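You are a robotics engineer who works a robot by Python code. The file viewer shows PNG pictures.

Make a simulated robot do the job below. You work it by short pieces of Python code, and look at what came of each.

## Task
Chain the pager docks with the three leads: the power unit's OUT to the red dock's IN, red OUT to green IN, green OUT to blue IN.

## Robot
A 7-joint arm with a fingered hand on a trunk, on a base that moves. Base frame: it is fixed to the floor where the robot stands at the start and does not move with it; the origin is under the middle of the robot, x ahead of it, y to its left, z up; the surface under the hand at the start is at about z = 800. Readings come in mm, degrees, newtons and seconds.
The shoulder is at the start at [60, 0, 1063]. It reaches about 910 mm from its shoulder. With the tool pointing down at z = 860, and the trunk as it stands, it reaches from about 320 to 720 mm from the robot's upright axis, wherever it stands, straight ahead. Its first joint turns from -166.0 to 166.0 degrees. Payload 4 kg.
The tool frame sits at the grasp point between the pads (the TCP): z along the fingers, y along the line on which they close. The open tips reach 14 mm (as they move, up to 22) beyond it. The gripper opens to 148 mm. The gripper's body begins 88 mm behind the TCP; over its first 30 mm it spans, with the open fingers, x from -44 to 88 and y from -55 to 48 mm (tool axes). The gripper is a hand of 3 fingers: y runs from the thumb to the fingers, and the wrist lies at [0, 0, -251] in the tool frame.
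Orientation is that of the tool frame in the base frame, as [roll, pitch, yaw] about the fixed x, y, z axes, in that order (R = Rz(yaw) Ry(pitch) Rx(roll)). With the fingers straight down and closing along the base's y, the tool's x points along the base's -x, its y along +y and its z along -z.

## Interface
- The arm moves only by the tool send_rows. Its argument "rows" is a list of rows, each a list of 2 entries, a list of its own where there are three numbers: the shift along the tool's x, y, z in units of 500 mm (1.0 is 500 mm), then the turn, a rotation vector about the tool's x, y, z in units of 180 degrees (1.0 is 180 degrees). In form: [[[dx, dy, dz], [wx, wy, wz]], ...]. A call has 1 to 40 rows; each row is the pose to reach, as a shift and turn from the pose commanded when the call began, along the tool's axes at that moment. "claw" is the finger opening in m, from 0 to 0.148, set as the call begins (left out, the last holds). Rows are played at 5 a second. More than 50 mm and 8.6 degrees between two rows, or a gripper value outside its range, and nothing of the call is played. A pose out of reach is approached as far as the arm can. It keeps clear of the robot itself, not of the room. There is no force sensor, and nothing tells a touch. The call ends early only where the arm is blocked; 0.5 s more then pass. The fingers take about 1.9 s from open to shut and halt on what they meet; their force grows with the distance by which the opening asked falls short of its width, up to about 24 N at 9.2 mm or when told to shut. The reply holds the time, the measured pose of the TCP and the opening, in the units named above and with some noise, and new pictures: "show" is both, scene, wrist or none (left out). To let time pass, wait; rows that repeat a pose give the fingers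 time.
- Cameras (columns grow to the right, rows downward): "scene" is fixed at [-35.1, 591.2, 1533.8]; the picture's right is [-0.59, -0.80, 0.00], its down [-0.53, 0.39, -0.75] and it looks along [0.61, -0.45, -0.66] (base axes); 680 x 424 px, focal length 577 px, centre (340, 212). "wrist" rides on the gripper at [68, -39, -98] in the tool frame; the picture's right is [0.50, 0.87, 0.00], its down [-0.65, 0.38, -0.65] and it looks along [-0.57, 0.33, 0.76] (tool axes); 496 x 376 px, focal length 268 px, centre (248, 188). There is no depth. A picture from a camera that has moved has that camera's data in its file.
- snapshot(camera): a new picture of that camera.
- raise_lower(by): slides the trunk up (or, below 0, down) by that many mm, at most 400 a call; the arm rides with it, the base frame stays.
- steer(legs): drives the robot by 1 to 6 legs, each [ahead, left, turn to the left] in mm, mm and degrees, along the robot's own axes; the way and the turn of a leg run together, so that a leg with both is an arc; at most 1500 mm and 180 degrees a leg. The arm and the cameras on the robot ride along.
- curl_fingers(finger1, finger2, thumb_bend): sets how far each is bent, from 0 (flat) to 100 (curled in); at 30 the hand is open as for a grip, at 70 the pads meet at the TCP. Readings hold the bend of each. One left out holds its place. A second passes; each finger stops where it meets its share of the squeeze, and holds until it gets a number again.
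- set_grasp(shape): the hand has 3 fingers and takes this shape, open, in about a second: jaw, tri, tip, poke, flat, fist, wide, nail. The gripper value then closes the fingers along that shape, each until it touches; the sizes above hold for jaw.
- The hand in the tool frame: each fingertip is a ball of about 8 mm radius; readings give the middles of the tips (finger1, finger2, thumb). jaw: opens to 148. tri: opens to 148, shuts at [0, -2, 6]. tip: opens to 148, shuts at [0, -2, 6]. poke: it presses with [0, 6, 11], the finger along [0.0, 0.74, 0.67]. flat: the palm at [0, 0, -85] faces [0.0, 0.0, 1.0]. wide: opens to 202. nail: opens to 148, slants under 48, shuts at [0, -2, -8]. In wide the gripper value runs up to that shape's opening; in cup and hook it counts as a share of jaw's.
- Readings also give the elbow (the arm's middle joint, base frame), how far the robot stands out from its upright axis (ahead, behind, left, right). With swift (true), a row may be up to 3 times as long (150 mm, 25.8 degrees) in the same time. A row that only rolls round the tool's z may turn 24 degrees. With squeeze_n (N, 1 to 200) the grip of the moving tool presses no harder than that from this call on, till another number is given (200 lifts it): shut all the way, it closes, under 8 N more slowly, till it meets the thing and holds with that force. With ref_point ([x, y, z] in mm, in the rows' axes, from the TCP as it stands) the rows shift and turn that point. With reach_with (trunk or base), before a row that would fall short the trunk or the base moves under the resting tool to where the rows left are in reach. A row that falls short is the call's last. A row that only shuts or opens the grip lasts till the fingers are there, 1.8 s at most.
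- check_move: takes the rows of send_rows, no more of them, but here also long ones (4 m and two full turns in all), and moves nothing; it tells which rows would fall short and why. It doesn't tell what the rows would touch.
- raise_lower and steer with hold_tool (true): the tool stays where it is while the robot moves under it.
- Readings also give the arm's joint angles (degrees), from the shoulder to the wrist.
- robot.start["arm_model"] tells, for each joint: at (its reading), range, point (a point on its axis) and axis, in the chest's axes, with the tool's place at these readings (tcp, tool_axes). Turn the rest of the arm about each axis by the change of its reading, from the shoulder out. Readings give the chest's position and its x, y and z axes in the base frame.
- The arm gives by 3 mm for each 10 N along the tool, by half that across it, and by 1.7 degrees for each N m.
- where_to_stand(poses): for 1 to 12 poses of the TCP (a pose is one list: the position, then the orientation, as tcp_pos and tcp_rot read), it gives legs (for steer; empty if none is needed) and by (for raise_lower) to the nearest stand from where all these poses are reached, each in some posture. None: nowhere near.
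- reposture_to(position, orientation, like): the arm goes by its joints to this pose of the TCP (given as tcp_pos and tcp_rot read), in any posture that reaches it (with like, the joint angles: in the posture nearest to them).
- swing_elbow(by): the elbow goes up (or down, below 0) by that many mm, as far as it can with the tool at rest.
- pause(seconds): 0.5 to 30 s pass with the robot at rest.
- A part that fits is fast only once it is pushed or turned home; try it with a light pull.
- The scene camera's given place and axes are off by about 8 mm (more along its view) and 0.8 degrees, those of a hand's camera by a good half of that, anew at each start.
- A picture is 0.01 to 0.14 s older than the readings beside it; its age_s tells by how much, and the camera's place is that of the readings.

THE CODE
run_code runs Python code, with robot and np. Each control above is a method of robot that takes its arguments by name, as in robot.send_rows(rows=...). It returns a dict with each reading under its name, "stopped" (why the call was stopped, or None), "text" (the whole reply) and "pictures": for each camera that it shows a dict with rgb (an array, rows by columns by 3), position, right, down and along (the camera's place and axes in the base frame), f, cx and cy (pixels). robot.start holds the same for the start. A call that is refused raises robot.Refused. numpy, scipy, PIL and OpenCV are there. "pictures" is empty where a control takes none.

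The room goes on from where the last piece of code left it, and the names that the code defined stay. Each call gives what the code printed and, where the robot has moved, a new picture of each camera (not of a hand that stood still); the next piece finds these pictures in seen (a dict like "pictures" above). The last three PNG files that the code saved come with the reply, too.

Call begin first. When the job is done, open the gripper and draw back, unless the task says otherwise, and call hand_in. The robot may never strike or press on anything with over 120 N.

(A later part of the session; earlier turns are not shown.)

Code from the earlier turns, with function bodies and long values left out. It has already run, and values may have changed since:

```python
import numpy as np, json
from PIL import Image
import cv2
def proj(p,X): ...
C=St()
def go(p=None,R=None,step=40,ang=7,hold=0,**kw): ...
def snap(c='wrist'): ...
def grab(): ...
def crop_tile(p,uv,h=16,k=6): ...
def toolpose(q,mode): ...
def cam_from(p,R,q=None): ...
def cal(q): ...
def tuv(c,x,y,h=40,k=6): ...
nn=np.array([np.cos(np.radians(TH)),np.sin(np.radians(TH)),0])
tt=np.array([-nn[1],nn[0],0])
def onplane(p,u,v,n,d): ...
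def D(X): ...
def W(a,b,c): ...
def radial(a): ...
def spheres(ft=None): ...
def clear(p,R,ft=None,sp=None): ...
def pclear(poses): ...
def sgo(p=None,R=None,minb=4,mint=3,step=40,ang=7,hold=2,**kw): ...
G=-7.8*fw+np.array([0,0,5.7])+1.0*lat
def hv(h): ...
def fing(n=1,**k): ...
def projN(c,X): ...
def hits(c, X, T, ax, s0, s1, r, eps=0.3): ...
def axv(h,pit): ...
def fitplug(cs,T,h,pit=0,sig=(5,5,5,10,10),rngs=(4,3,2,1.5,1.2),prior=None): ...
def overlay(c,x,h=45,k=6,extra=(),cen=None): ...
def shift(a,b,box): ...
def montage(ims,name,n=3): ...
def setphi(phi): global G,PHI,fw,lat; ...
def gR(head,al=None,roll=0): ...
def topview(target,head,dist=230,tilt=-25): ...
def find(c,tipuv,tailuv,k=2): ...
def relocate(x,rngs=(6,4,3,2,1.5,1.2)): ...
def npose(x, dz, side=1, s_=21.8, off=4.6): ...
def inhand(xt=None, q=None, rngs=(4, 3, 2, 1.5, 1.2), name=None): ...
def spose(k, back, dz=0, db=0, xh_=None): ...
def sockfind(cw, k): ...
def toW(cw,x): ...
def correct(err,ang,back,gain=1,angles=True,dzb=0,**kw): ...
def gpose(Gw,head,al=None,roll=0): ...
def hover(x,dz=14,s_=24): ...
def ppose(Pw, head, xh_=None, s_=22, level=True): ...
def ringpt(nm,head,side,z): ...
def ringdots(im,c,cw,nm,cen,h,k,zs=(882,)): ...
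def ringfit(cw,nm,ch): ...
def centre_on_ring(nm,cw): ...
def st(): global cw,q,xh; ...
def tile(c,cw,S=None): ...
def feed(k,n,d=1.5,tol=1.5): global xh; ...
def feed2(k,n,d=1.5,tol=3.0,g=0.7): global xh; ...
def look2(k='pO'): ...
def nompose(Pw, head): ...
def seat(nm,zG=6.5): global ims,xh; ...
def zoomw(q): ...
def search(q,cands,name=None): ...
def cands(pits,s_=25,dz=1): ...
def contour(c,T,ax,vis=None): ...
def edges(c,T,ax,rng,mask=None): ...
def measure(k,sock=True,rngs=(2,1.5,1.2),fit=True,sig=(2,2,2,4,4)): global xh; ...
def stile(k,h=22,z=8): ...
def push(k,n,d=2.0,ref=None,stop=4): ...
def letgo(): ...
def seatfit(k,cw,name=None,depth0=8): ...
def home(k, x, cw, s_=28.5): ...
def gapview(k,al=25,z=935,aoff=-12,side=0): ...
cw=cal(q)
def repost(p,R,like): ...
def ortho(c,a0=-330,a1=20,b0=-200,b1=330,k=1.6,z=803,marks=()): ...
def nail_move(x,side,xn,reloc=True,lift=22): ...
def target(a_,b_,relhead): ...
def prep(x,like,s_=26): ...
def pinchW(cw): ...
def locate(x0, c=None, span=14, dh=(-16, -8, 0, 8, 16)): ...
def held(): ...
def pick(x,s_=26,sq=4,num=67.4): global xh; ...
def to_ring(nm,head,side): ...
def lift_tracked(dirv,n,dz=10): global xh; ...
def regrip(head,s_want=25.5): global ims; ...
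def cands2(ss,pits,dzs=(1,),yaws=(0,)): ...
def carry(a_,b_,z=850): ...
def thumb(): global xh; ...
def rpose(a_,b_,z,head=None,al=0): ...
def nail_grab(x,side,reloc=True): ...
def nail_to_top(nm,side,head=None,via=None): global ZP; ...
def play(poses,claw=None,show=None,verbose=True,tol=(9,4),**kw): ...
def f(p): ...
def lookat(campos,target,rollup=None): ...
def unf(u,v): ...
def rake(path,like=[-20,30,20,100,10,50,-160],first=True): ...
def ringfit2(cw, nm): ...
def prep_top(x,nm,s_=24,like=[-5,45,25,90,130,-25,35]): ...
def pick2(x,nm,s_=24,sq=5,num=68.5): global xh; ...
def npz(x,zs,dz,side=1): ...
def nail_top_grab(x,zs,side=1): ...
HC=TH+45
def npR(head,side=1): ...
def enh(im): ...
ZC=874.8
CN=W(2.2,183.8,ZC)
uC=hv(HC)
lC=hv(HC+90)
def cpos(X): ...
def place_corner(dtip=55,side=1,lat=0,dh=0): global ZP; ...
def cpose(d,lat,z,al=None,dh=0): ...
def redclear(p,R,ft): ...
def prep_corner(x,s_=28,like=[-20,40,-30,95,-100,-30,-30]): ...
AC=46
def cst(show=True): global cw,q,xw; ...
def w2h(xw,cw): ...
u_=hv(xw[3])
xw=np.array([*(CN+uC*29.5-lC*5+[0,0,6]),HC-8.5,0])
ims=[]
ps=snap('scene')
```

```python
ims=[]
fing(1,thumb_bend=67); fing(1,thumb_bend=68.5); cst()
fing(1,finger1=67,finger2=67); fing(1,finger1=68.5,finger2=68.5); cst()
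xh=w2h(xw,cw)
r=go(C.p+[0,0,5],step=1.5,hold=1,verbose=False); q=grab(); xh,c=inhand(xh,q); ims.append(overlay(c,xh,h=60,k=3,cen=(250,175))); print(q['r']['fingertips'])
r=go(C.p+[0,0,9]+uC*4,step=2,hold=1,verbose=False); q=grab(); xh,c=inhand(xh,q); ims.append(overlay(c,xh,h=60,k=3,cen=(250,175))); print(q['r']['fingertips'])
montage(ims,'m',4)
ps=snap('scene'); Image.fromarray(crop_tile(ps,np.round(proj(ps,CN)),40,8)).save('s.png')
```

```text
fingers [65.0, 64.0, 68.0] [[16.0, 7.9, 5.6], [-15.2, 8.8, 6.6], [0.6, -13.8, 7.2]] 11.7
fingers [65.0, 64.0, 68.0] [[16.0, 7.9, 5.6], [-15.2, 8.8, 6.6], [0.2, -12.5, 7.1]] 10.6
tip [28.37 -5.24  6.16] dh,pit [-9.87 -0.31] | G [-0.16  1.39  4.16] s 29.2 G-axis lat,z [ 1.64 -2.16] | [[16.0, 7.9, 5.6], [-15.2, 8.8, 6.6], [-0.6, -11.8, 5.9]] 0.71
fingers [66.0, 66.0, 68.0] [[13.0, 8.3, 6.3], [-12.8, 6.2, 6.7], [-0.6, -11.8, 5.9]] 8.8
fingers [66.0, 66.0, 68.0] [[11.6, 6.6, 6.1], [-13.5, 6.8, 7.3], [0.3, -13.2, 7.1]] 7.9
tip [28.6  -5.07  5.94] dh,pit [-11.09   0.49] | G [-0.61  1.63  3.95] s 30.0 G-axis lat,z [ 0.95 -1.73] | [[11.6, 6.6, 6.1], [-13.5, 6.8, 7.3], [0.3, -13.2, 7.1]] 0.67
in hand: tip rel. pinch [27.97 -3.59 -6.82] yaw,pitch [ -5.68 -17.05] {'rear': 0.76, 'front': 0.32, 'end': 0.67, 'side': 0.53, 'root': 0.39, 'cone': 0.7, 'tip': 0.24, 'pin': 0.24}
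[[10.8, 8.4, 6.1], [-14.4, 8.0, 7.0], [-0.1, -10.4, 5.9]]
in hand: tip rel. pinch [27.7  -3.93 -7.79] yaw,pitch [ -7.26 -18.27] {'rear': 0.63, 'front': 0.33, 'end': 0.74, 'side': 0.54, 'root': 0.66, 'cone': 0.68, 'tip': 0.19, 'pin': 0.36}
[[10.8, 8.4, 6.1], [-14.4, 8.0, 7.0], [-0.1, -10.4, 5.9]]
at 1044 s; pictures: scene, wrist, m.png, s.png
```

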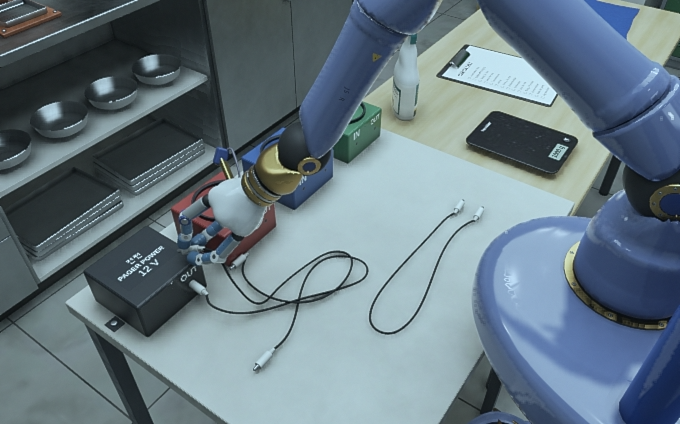

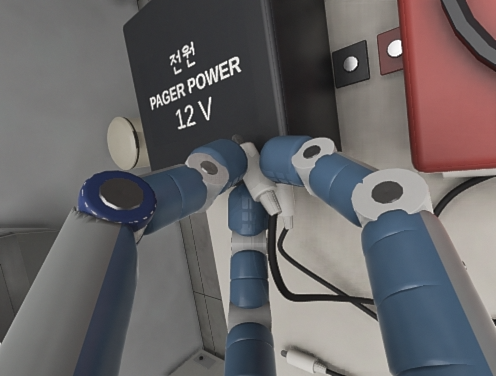

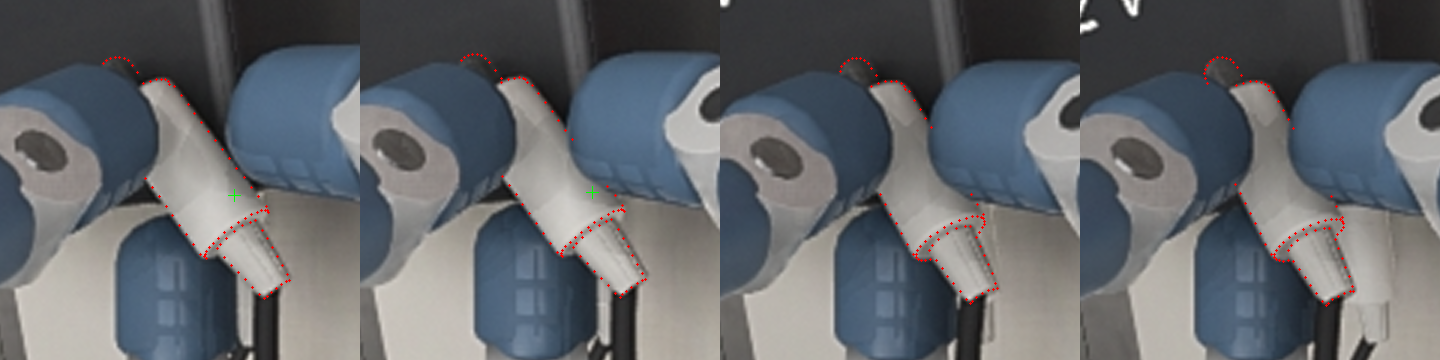

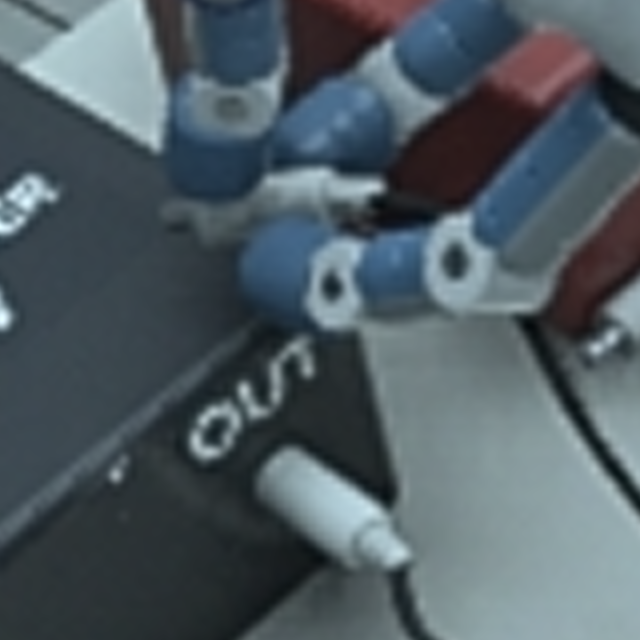

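```python
ims=[]
r=go(C.p+[0,0,5]+uC*18,step=4,hold=1,verbose=False)
for sq in (8,14,22):
    r=go(claw=0.0,squeeze_n=sq,hold=4,verbose=False); q=grab(); xh,c=inhand(xh,q); ims.append(overlay(c,xh,h=60,k=3,cen=(250,175))); print(q['r']['fingertips'])
montage(ims,'m',3)
ps=snap('scene'); Image.fromarray(crop_tile(ps,np.round(proj(ps,CN)),40,8)).save('s.png')
```

```text
in hand: tip rel. pinch [ 29.94  -3.42 -11.33] yaw,pitch [ -4.61 -20.05] {'front': 0.17, 'end': 0.07, 'side': 0.15, 'cone': 0.18, 'tip': 0.26, 'pin': 0.06}
[[6.8, 5.0, 6.7], [-7.4, 4.6, 6.2], [0.0, -3.9, 6.1]]
in hand: tip rel. pinch [ 31.37  -5.71 -11.64] yaw,pitch [ -7.38 -20.81] {'front': 0.16, 'tip': 0.31, 'side': 0.07, 'pin': 0.76}
[[6.2, 4.3, 6.0], [-5.9, 5.2, 5.9], [-0.5, -3.9, 5.0]]
in hand: tip rel. pinch [ 32.81  -6.26 -11.74] yaw,pitch [ -4.  -23.5] {'front': 0.24, 'tip': 0.44, 'side': 0.12, 'pin': 0.52}
[[6.2, 4.3, 6.0], [-5.9, 5.2, 5.9], [0.4, -3.7, 4.5]]
at 1051 s; pictures: scene, wrist, m.png, s.png
```

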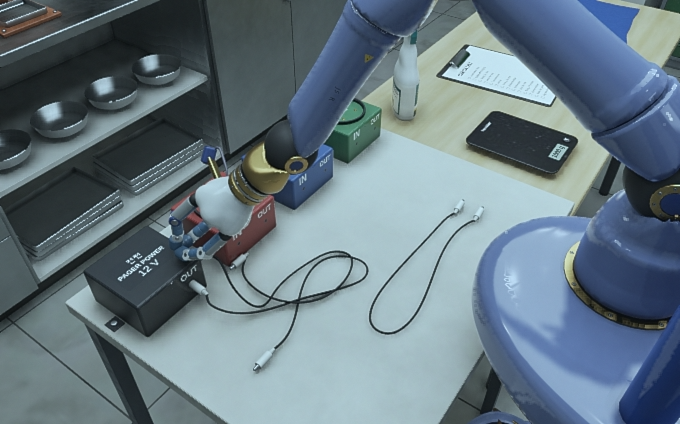

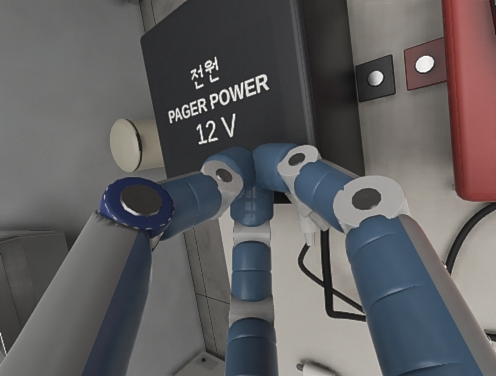

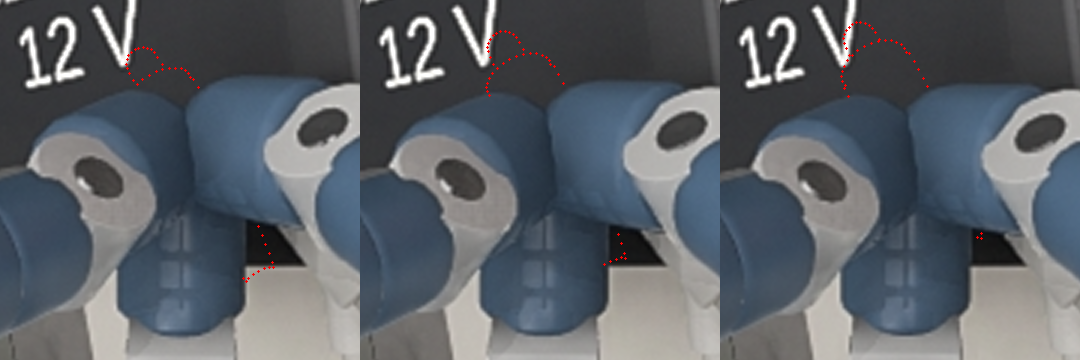

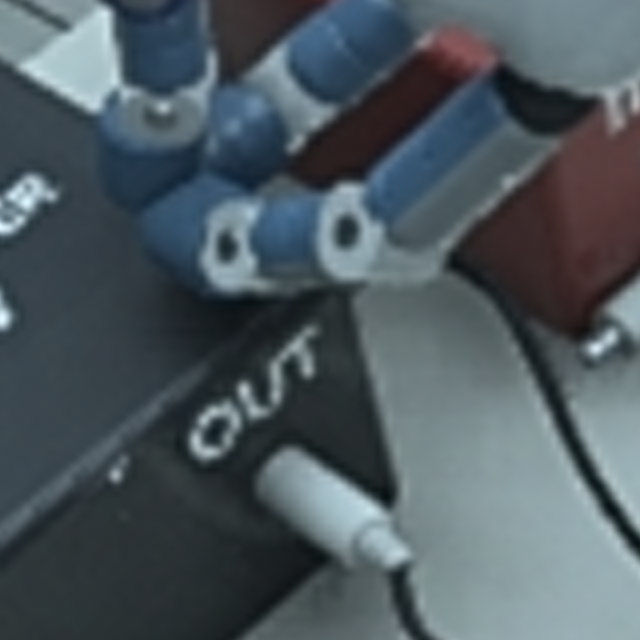

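```python
go(C.p+[0,0,14],step=5,hold=0,verbose=False)
go(claw=0.021,squeeze_n=200,hold=3,verbose=False); fing(2,thumb_bend=35,finger1=60,finger2=60)
c=cal(grab()); Image.fromarray(cv2.resize(c['rgb'],None,fx=2,fy=2,interpolation=cv2.INTER_CUBIC)).save('w.png')
ps=snap('scene'); Image.fromarray(crop_tile(ps,np.round(proj(ps,CN)),40,8)).save('s.png')
```

```text
fingers [60.0, 60.0, 37.0] [[22.5, 13.5, 6.0], [-23.1, 13.4, 5.3], [-0.7, -74.7, 4.9]] 76.4
at 1055 s; pictures: scene, wrist, w.png, s.png
```

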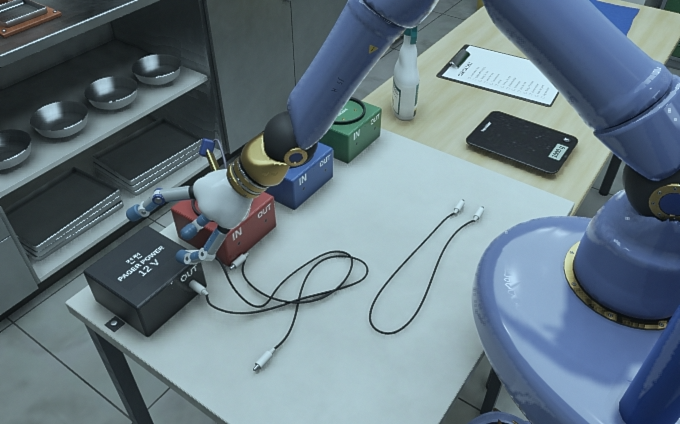

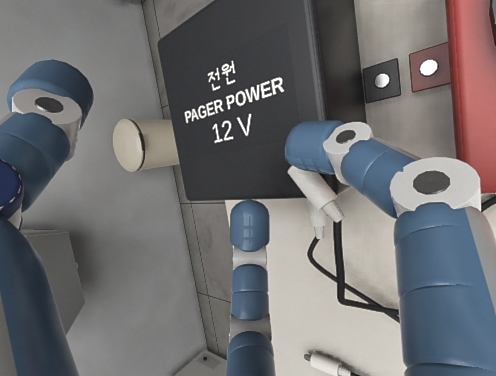

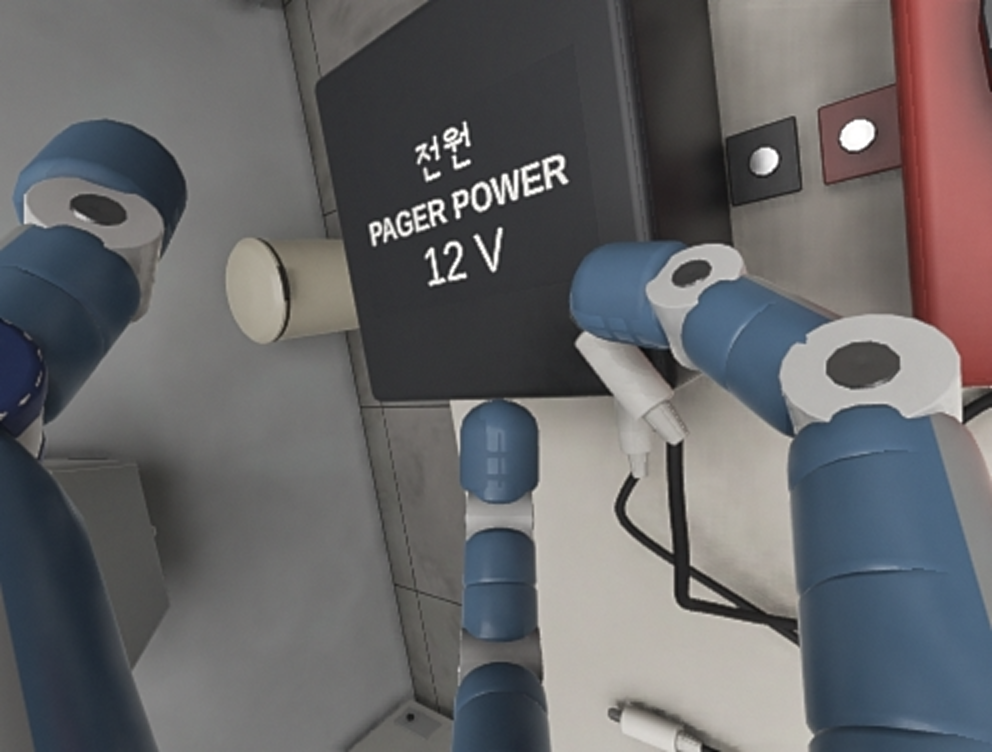

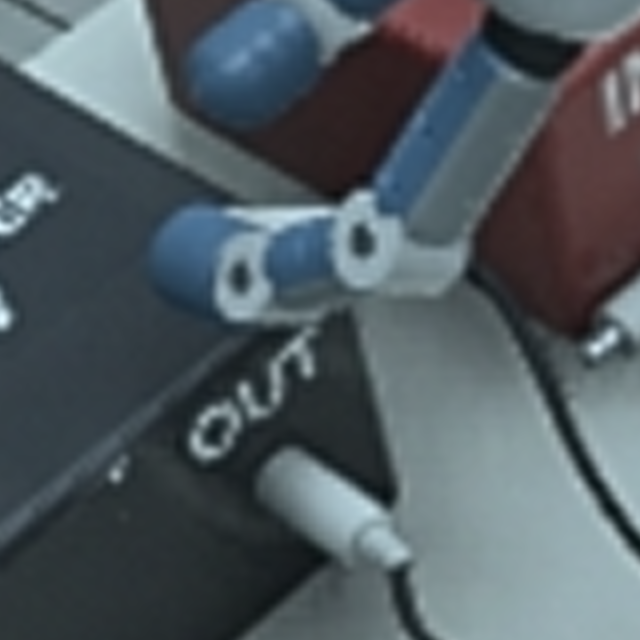

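```python
ims=[]
go(*cpose(3,0,24,AC,-6),step=5,hold=2,verbose=False)
c=cal(grab()); ZP=ZC+6
best=None
for d_ in (26,29,32,35):
    for l_ in (-9,-5,-1):
        x0=np.array([*(CN+uC*d_+lC*l_+[0,0,6]),HC-6,0]); y,e=fitplug([c],x0[:3],x0[3],0,sig=(4,4,.1,10,.1),rngs=(4,3,2,1.5,1.2))
        tgt,n2,w,vis,L=edges(c,y[:3],axv(*y[3:]),1.2); res=((projN(c,contour(c,y[:3],axv(*y[3:]),vis)[0])-tgt)*n2).sum(1); sc=(w*np.exp(-res**2/0.5)*((L=='rear')*2+1)).sum()
        if best is None or sc>best[0]: best=(sc,y)
xw=best[1]; print(best[0],cpos(xw[:3]),xw[3]-HC)
Image.fromarray(overlay(c,xw,h=70,k=5,extra=[CN,CN+nn*20,CN+tt*20])).save('m.png')
ps=snap('scene'); Image.fromarray(crop_tile(ps,np.round(proj(ps,CN)),40,8)).save('s.png')
```

```text
96.37740834007381 [33.81 -5.22  5.99] -10.520591614035709
at 1057 s; pictures: scene, wrist, m.png, s.png
```

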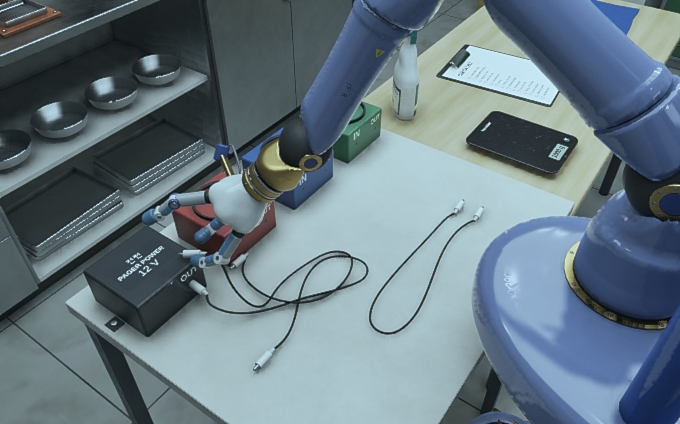

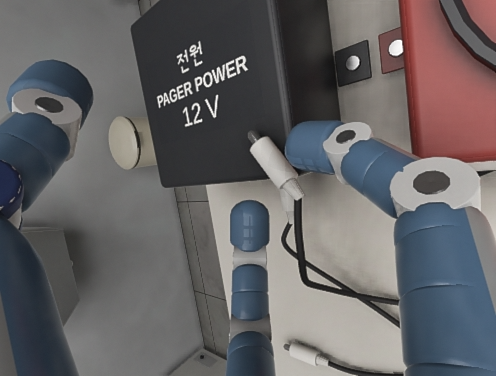

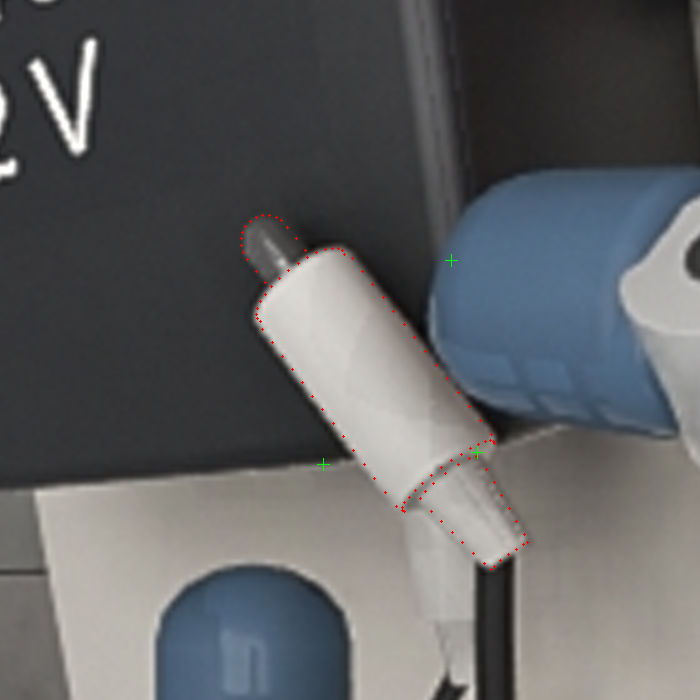

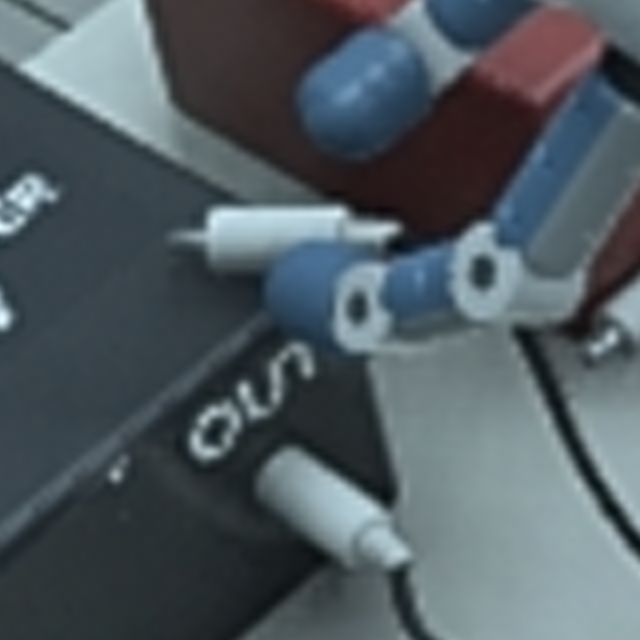

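```python
AC=44
for dh in (-6,-8,-10): print(dh,redclear(*cpose(-2.5,1.5,0,AC,dh),[[18.5,10.8,6],[-18.5,10.8,6],[0,-22,6]]))
def cdrag(dtip=27.8,s_=27,dh=-8):
    global xw,ims
    ims=[]; hd=HC+dh
    fing(2,finger1=63.3,finger2=63.3,thumb_bend=57)
    Gw=xw[:3]-hv(xw[3])*s_+hv(xw[3]+90)*1.5; Gw[2]=ZC
    go(*gpose(Gw+[0,0,15],hd,AC),step=4,hold=1,verbose=False); cst()
    fing(1,finger1=64.6,finger2=64.6)
    go(*gpose(Gw+[0,0,9.8],hd,AC),step=2,hold=1,verbose=False,squeeze_n=4)
    fing(2,finger1=68,finger2=68); s1,off=cst()
    for it in range(4):
        T=cpos(xw[:3]); k_=np.tan(np.radians(xw[3]-HC)); dd=dtip-T[0]
        if abs(dd)<0.8: break
        lat0=T[1]-k_*dtip   # where the axis would cross d=0 after a straight pull
        f_=min(1,9/abs(dd)); mv=(uC*dd-lC*lat0)*f_
        go(C.p+mv,step=2,hold=1,verbose=False); xw[:3]+=mv*.9; cst()
    print('cmd G',cpos(C.p+C.R@G))
cdrag(); fing(1,thumb_bend=64); fing(1,thumb_bend=66.5); fing(1,finger1=64.5,finger2=64.5); cst()
montage(ims,'m',4)
ps=snap('scene'); Image.fromarray(crop_tile(ps,np.round(proj(ps,CN)),40,8)).save('s.png')
```

```text
-6 (np.float64(-3.7), 'f30')
-8 (np.float64(-3.8), 'f30')
-10 (np.float64(-3.9), 'f30')
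fingers [63.0, 63.0, 56.0] [[17.3, 11.1, 6.6], [-17.8, 11.3, 5.3], [0.3, -34.1, 5.9]] 33.2
tip [32.93 -5.35  5.54] dh,pit [-9.35 -2.46] | G [ 7.06  2.93 14.56] s 27.2 G-axis lat,z [3.98 7.85] | [[17.3, 11.1, 6.6], [-17.8, 11.3, 5.3], [0.3, -34.1, 5.9]] 1.21
fingers [64.0, 64.0, 56.0] [[15.6, 10.0, 5.7], [-17.1, 9.9, 5.4], [0.3, -34.1, 5.9]] 31.2
fingers [64.0, 68.0, 56.0] [[16.4, 8.7, 8.1], [-11.5, 6.4, 5.9], [0.3, -34.1, 5.9]] 30.5
tip [34.3  -7.16  6.15] dh,pit [-10.83  -0.11] | G [ 7.09  1.75 10.13] s 28.4 G-axis lat,z [3.64 3.92] | [[16.4, 8.7, 8.1], [-9.6, 5.7, 5.9], [0.3, -34.1, 5.9]] 1.03
tip [28.87 -3.92  6.89] dh,pit [-5.94 -0.98] | G [ 1.37  3.29 10.52] s 28.2 G-axis lat,z [4.33 3.15] | [[14.8, 8.3, 7.2], [-10.5, 5.5, 5.9], [0.3, -34.1, 5.9]] 1.08
tip [28.32 -1.59  6.33] dh,pit [-6.52  0.36] | G [ 0.32  4.95 10.2 ] s 28.5 G-axis lat,z [3.32 4.04] | [[14.8, 8.3, 7.2], [-10.5, 5.5, 5.9], [0.3, -34.1, 5.9]] 0.95
cmd G [-0.04  4.05  9.8 ]
fingers [64.0, 68.0, 59.0] [[15.4, 7.4, 9.8], [-10.6, 5.0, 6.2], [-0.3, -31.2, 7.1]] 26.6
fingers [64.0, 67.0, 63.0] [[14.7, 7.3, 9.1], [-11.1, 6.2, 6.2], [-0.2, -22.5, 6.8]] 18.4
fingers [61.0, 65.0, 66.0] [[19.1, 11.0, 10.3], [-15.3, 8.7, 6.4], [0.0, -15.4, 6.0]] 17.4
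tip [28.61 -1.    6.05] dh,pit [-2.87  0.13] | G [-0.65  4.95 10.01] s 29.5 G-axis lat,z [4.48 4.02] | [[19.3, 12.4, 9.2], [-15.9, 9.6, 6.3], [0.0, -15.4, 6.0]] 0.83
at 1072 s; pictures: scene, wrist, m.png, s.png
```

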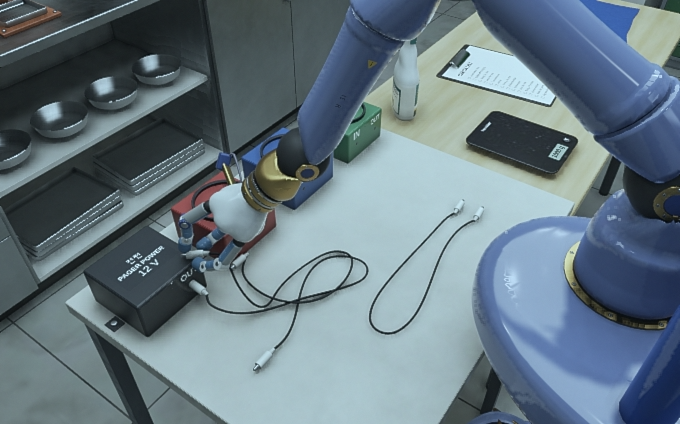

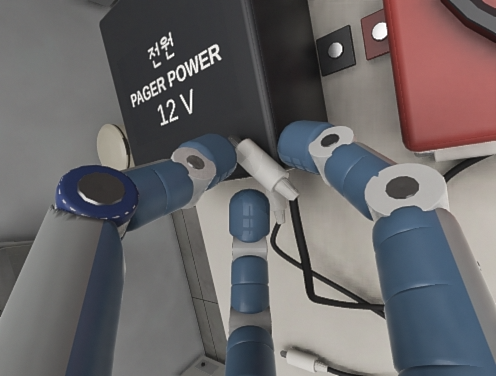

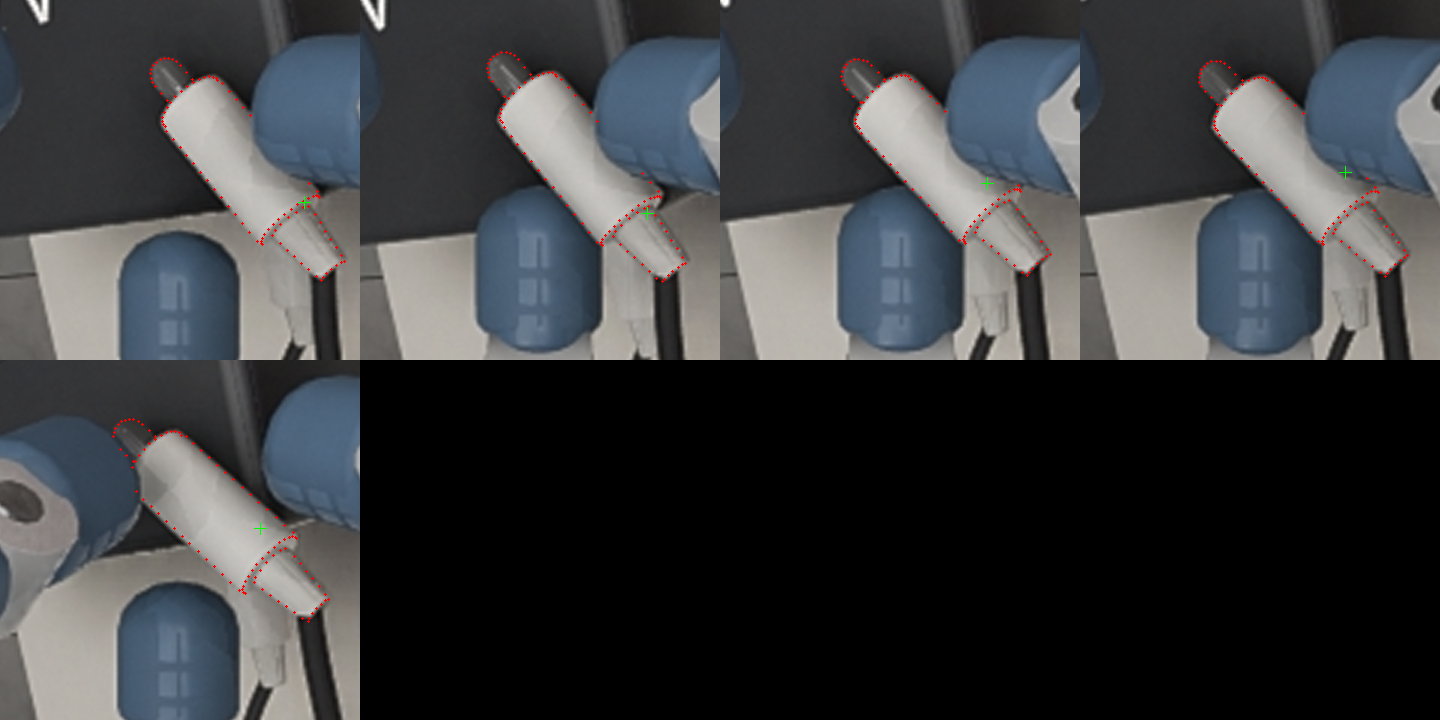

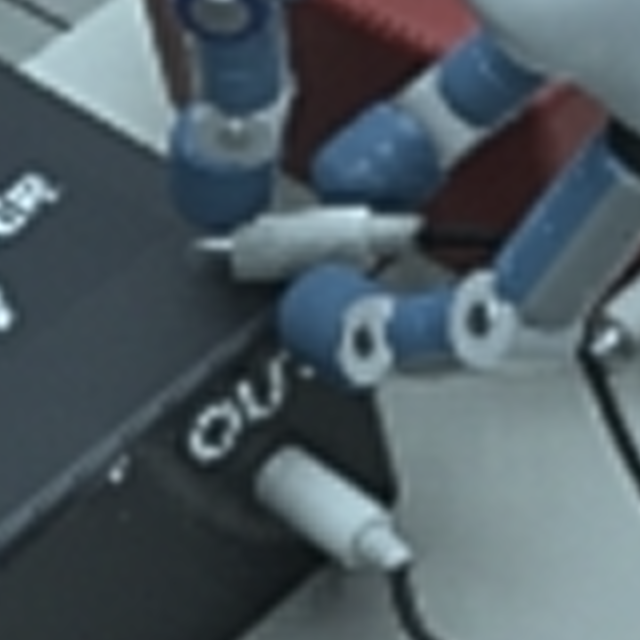

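```python
ims=[]; AC=40
fing(1,thumb_bend=62); fing(2,finger1=58,finger2=58); fing(2,finger1=63.5,finger2=63.5)
def onaxis(s_,z,lat=1.3): 
    P_=xw[:3]-hv(xw[3])*s_+hv(xw[3]+90)*lat; P_[2]=ZC+z; return P_
hd=xw[3]-1
print(redclear(*gpose(onaxis(30.5,0.5),hd,AC),C.last['fingertips']))
go(*gpose(onaxis(30.5,8),hd,AC),step=2,ang=2,hold=1,verbose=False); cst()
go(*gpose(onaxis(30.5,3.5),hd,AC),step=2,ang=2,hold=1,verbose=False); cst(); print('cmd G',cpos(C.p+C.R@G))
go(C.p+[0,0,-3],step=1.5,hold=1,verbose=False); cst(); print('cmd G',cpos(C.p+C.R@G))
montage(ims,'m',3)
ps=snap('scene'); Image.fromarray(crop_tile(ps,np.round(proj(ps,CN)),40,8)).save('s.png')
```

```text
fingers [60.0, 64.0, 63.0] [[20.4, 12.1, 10.0], [-15.3, 9.9, 6.0], [0.3, -22.0, 5.2]] 25.0
fingers [54.0, 57.0, 62.0] [[31.0, 18.3, 9.8], [-27.0, 15.8, 5.4], [0.1, -22.8, 5.6]] 36.7
fingers [63.0, 63.0, 62.0] [[17.4, 10.4, 6.1], [-17.9, 10.9, 5.7], [0.1, -22.8, 5.6]] 22.9
(np.float64(-0.5), 'f30')
tip [28.98 -1.36  6.  ] dh,pit [-2.41  0.13] | G [-1.5   2.22  7.61] s 30.6 G-axis lat,z [2.3  1.68] | [[17.4, 10.4, 6.1], [-17.9, 10.9, 5.7], [0.1, -22.8, 5.6]] 0.93
tip [28.93 -0.12  5.98] dh,pit [-3.34  0.04] | G [-1.35  2.86  4.02] s 30.4 G-axis lat,z [ 1.22 -1.94] | [[17.4, 10.4, 6.1], [-17.9, 10.9, 5.7], [0.1, -22.8, 5.6]] 1.07
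cmd G [-1.44  1.22  3.5 ]
tip [29.2  -0.7   6.14] dh,pit [-2.68 -0.43] | G [-0.25  2.4   1.17] s 29.5 G-axis lat,z [ 1.71 -5.19] | [[17.4, 10.4, 6.1], [-17.9, 10.9, 5.7], [0.1, -22.8, 5.6]] 0.73
cmd G [-1.44  1.22  0.5 ]
at 1082 s; pictures: scene, wrist, m.png, s.png
```

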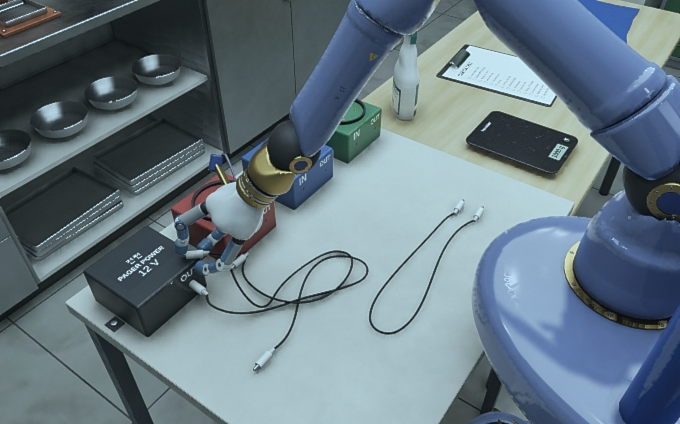

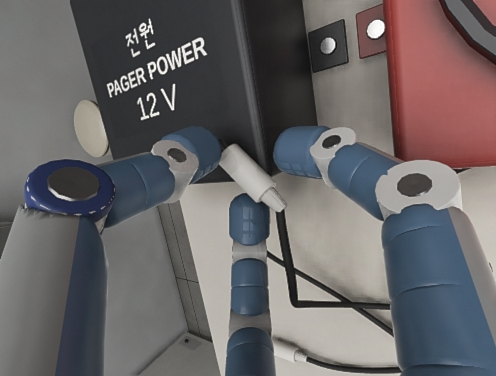

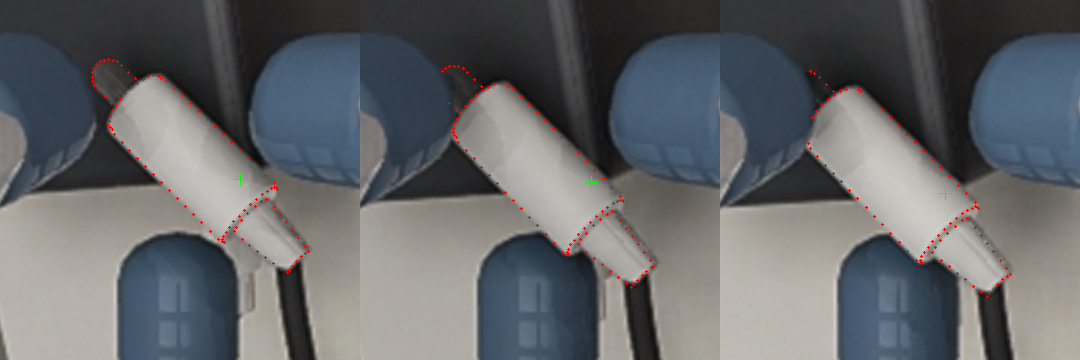

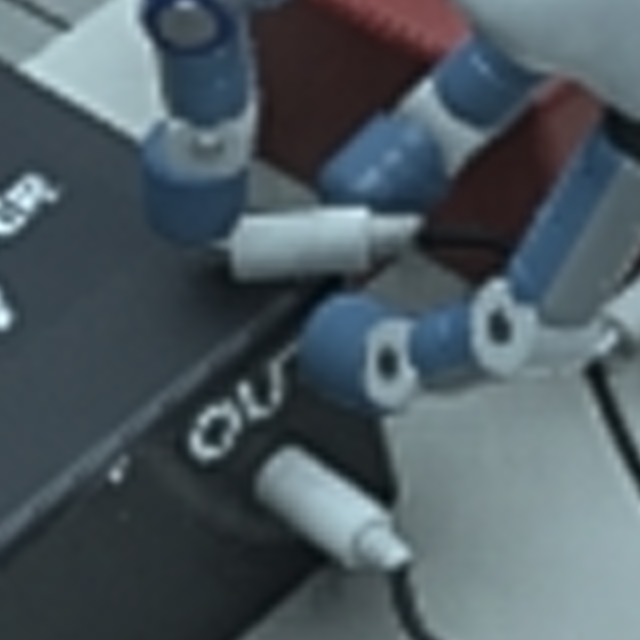

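```python
ims=[]
def hst():
    global xh,q,cw
    q=grab(); cw=cal(q); c=cam_from(np.zeros(3),gR(0),q)
    xh,e=fitplug([c],xh[:3],xh[3],xh[4],sig=(3,3,3,8,8),rngs=(5,3,2,1.5,1.2))
    ax=axv(*xh[3:]); rel_=xh[:3]-gR(0)@G; s_=rel_@ax; off=rel_-ax*s_
    T,axw=toW(cw,xh)
    print('s %.1f off lat %.1f up %.1f yaw %.1f pitch %.1f'%(s_,off[1],np.sign(off[2])*np.hypot(off[0],off[2]),xh[3],xh[4]),'| tip',cpos(T),'G',cpos(cw['tp']+cw['tR']@G),q['r']['fingertips'],round(max(e.values()),2))
    ims.append(overlay(c,xh,h=60,k=3,cen=(250,175)))
xh=w2h(xw,cw)
go(C.p-uC*1.2,step=1.5,hold=1,verbose=False,squeeze_n=4); xh[0]+=1.2
for b in (65.5,66.5,67.5,68.5):
    fing(1,finger1=b,finger2=b); hst()
montage(ims,'m',4)
ps=snap('scene'); Image.fromarray(crop_tile(ps,np.round(proj(ps,CN)),40,8)).save('s.png')
```

```text
fingers [65.0, 64.0, 62.0] [[14.8, 8.8, 6.1], [-16.1, 8.5, 6.7], [0.1, -22.8, 5.6]] 19.7
s 29.8 off lat -2.6 up 6.4 yaw 2.4 pitch -3.7 | tip [28.44 -1.53  6.64] G [-1.42  1.88  1.  ] [[14.8, 8.8, 6.1], [-15.4, 8.0, 6.6], [0.1, -22.8, 5.6]] 0.75
fingers [66.0, 66.0, 62.0] [[12.8, 8.4, 6.5], [-12.9, 7.3, 5.9], [0.1, -22.8, 5.6]] 17.9
s 29.2 off lat -3.1 up 7.3 yaw 3.3 pitch -4.5 | tip [27.98 -1.69  7.06] G [-1.46  1.85  1.  ] [[12.8, 8.4, 6.5], [-12.9, 7.3, 5.9], [0.1, -22.8, 5.6]] 0.62
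fingers [67.0, 67.0, 62.0] [[11.6, 7.3, 5.5], [-11.6, 6.6, 5.5], [0.1, -22.8, 5.6]] 17.1
s 29.4 off lat -3.3 up 7.9 yaw 3.1 pitch -6.3 | tip [28.27 -1.99  6.95] G [-1.6   1.78  1.2 ] [[11.6, 7.3, 5.5], [-11.6, 6.6, 5.5], [0.1, -22.8, 5.6]] 0.68
fingers [66.0, 67.0, 62.0] [[12.2, 7.3, 6.6], [-10.4, 5.7, 6.7], [0.1, -22.8, 5.6]] 17.0
s 31.0 off lat -2.5 up 7.5 yaw -0.3 pitch -8.0 | tip [28.17 -2.43  5.8 ] G [-3.12  2.44  1.44] [[12.2, 7.3, 6.6], [-10.4, 5.7, 6.7], [0.1, -22.8, 5.6]] 0.66
at 1088 s; pictures: scene, wrist, m.png, s.png
```

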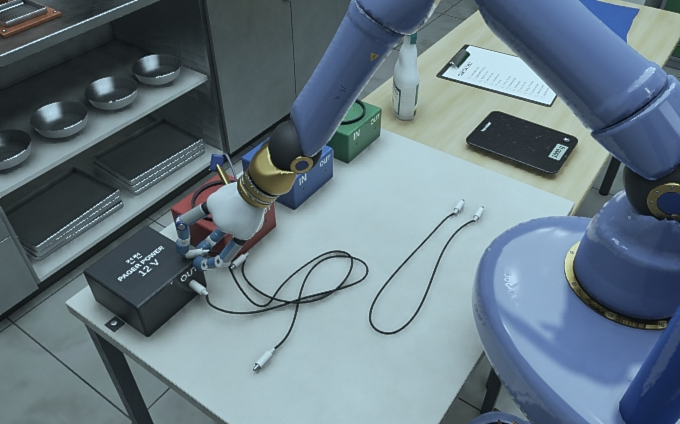

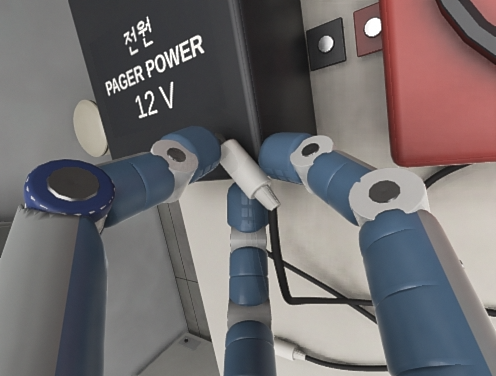

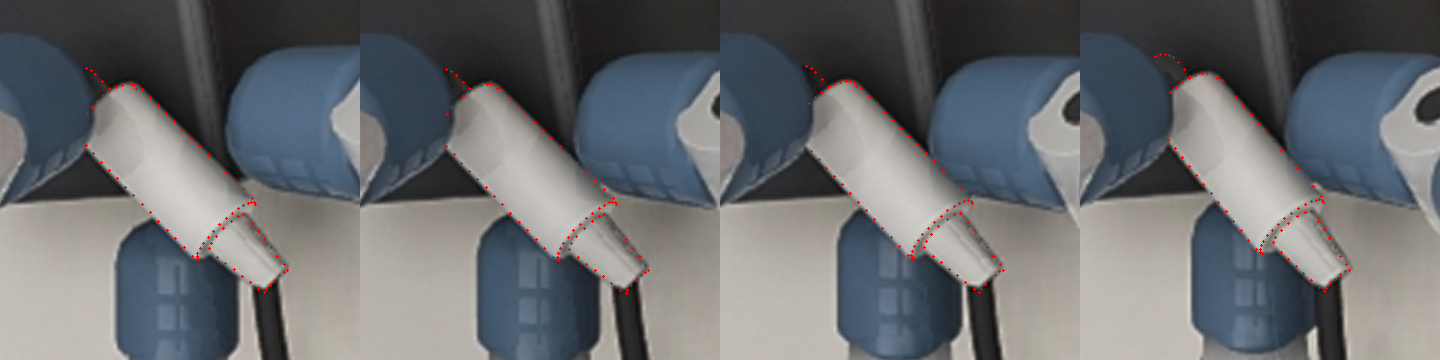

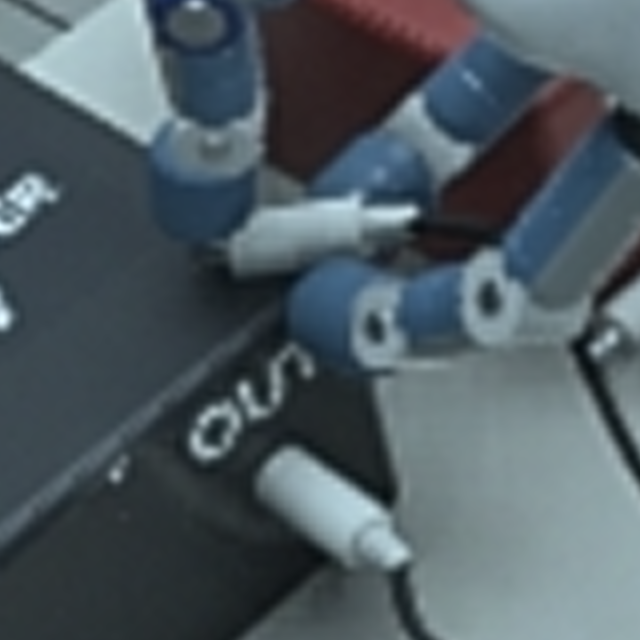

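```python
ims=[]
fing(1,finger1=68,finger2=68)
go(C.p+[0,0,3],step=1,hold=1,verbose=False); xh[2]-=2; xh[4]-=5; hst()
go(C.p+[0,0,3],step=1,hold=1,verbose=False); xh[2]-=2.5; xh[4]-=6; hst()
fing(1,thumb_bend=64.5); fing(1,thumb_bend=66); hst()
fing(1,thumb_bend=67.5); hst()
montage(ims,'m',4)
ps=snap('scene'); Image.fromarray(crop_tile(ps,np.round(proj(ps,CN)),40,8)).save('s.png')
```

```text
fingers [67.0, 67.0, 62.0] [[12.2, 7.3, 6.6], [-9.4, 7.1, 6.0], [0.1, -22.8, 5.6]] 17.1
s 26.7 off lat -5.4 up 14.8 yaw 1.9 pitch -19.1 | tip [26.77 -5.39 10.78] G [-2.84  1.32  4.51] [[9.3, 6.0, 5.7], [-10.5, 7.3, 6.2], [0.1, -22.8, 5.6]] 1.02
s 29.9 off lat -2.0 up 12.4 yaw -3.2 pitch -22.2 | tip [28.43 -3.84  9.7 ] G [-3.44  1.96  8.34] [[9.3, 6.0, 5.7], [-10.2, 6.0, 5.1], [0.1, -22.8, 5.6]] 0.64
fingers [69.0, 68.0, 64.0] [[9.3, 6.0, 5.7], [-10.2, 6.0, 5.1], [0.0, -18.3, 6.2]] 11.1
fingers [68.0, 68.0, 66.0] [[8.8, 7.1, 6.1], [-10.3, 7.0, 5.8], [0.2, -17.4, 6.9]] 10.0
s 28.0 off lat -2.0 up 10.6 yaw -5.6 pitch -32.1 | tip [25.67 -4.43  3.7 ] G [-3.28  2.02  8.45] [[8.8, 7.1, 6.1], [-10.3, 7.0, 5.8], [0.2, -17.4, 6.9]] 0.79
fingers [68.0, 67.0, 66.0] [[8.0, 7.7, 5.8], [-12.1, 5.1, 7.8], [0.5, -14.6, 5.7]] 9.1
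s 27.5 off lat -2.1 up 8.6 yaw -5.3 pitch -29.5 | tip [24.48 -4.29  3.43] G [-3.33  2.01  8.35] [[8.0, 7.7, 5.8], [-12.1, 5.1, 7.8], [0.5, -14.6, 5.7]] 0.88
at 1096 s; pictures: scene, wrist, m.png, s.png
```

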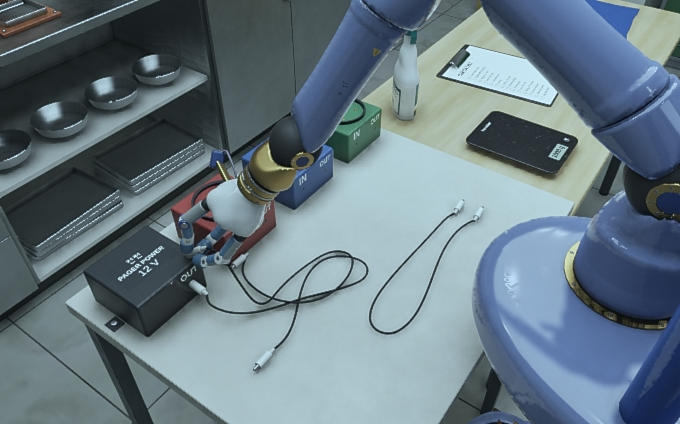

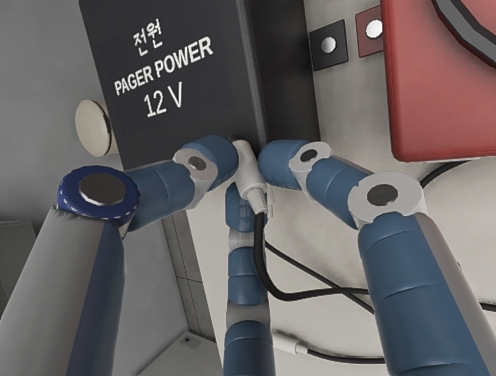

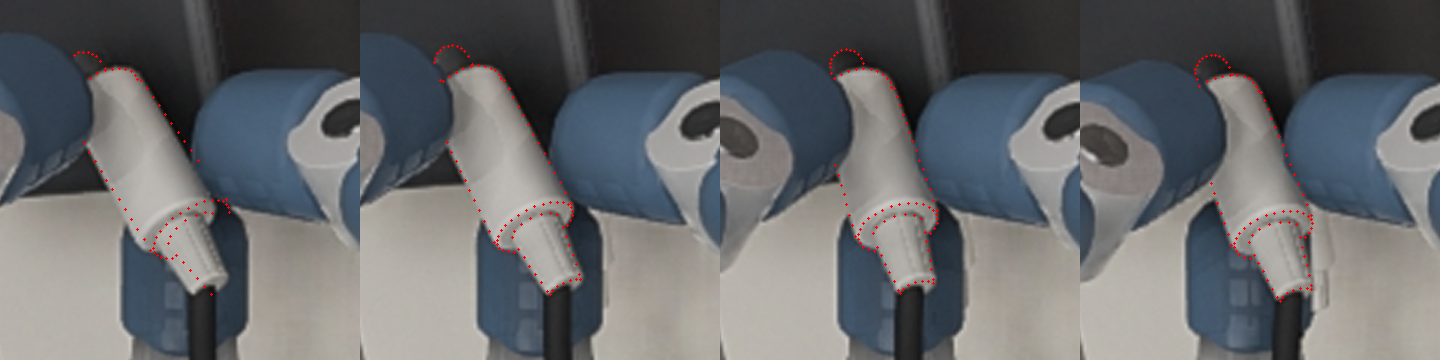

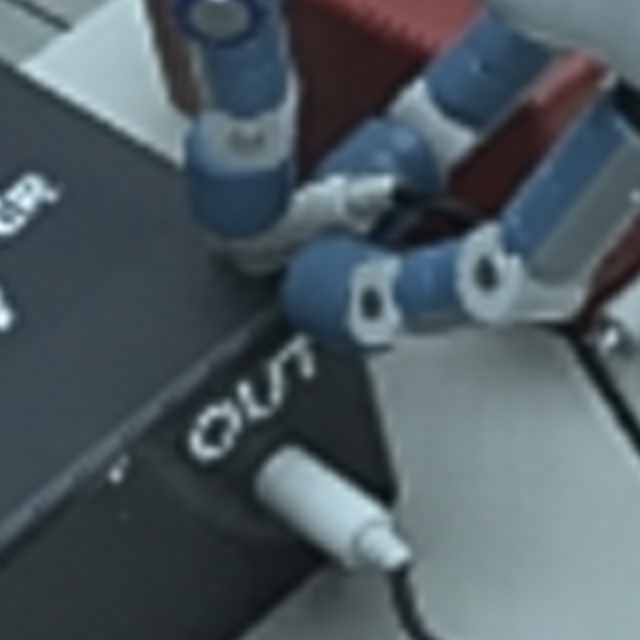

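```python
ims=[]
go(squeeze_n=7,verbose=False); fing(1,finger1=69.5,finger2=69.5,thumb_bend=69); hst()
go(C.p+[0,0,6],step=2,hold=1,verbose=False); hst()
go(C.p+[0,0,2]+uC*22,step=4,hold=3,verbose=False); hst()
go(squeeze_n=13,verbose=False); fing(1,finger1=71,finger2=71,thumb_bend=71); hst()
montage(ims,'m',4)
ps=snap('scene'); Image.fromarray(crop_tile(ps,np.round(proj(ps,CN)),40,8)).save('s.png')
```

```text
fingers [67.0, 66.0, 69.0] [[12.5, 4.1, 6.8], [-12.7, 5.0, 8.0], [0.5, -8.2, 5.7]] 2.1
s 25.5 off lat -1.2 up 7.9 yaw -10.8 pitch -28.8 | tip [22.04 -6.02  3.04] G [-3.39  1.15  7.32] [[12.2, 3.0, 7.4], [-13.0, 4.0, 6.7], [0.0, -7.2, 5.3]] 1.99
s 22.2 off lat 0.3 up 8.9 yaw -15.0 pitch -34.9 | tip [20.53 -4.24  9.52] G [-2.13  1.81 14.1 ] [[10.5, 5.0, 5.8], [-9.0, 5.9, 6.5], [-0.4, -10.5, 6.4]] 1.06
s 18.7 off lat -1.0 up 10.5 yaw -4.1 pitch -43.6 | tip [40.03 -1.87 11.11] G [19.34  1.51 15.6 ] [[9.1, 5.6, 5.9], [-10.0, 6.2, 6.9], [-0.4, -10.5, 6.4]] 0.85
fingers [68.0, 69.0, 70.0] [[9.8, 3.6, 7.3], [-8.4, 3.7, 6.0], [-0.2, -7.0, 5.2]] 0.0
s 17.7 off lat -0.6 up 9.2 yaw -7.3 pitch -43.2 | tip [38.43 -2.12 10.87] G [19.34  1.51 15.6 ] [[11.1, 4.4, 7.2], [-8.4, 3.7, 6.0], [-0.2, -7.0, 5.2]] 0.61
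at 1103 s; pictures: scene, wrist, m.png, s.png
```

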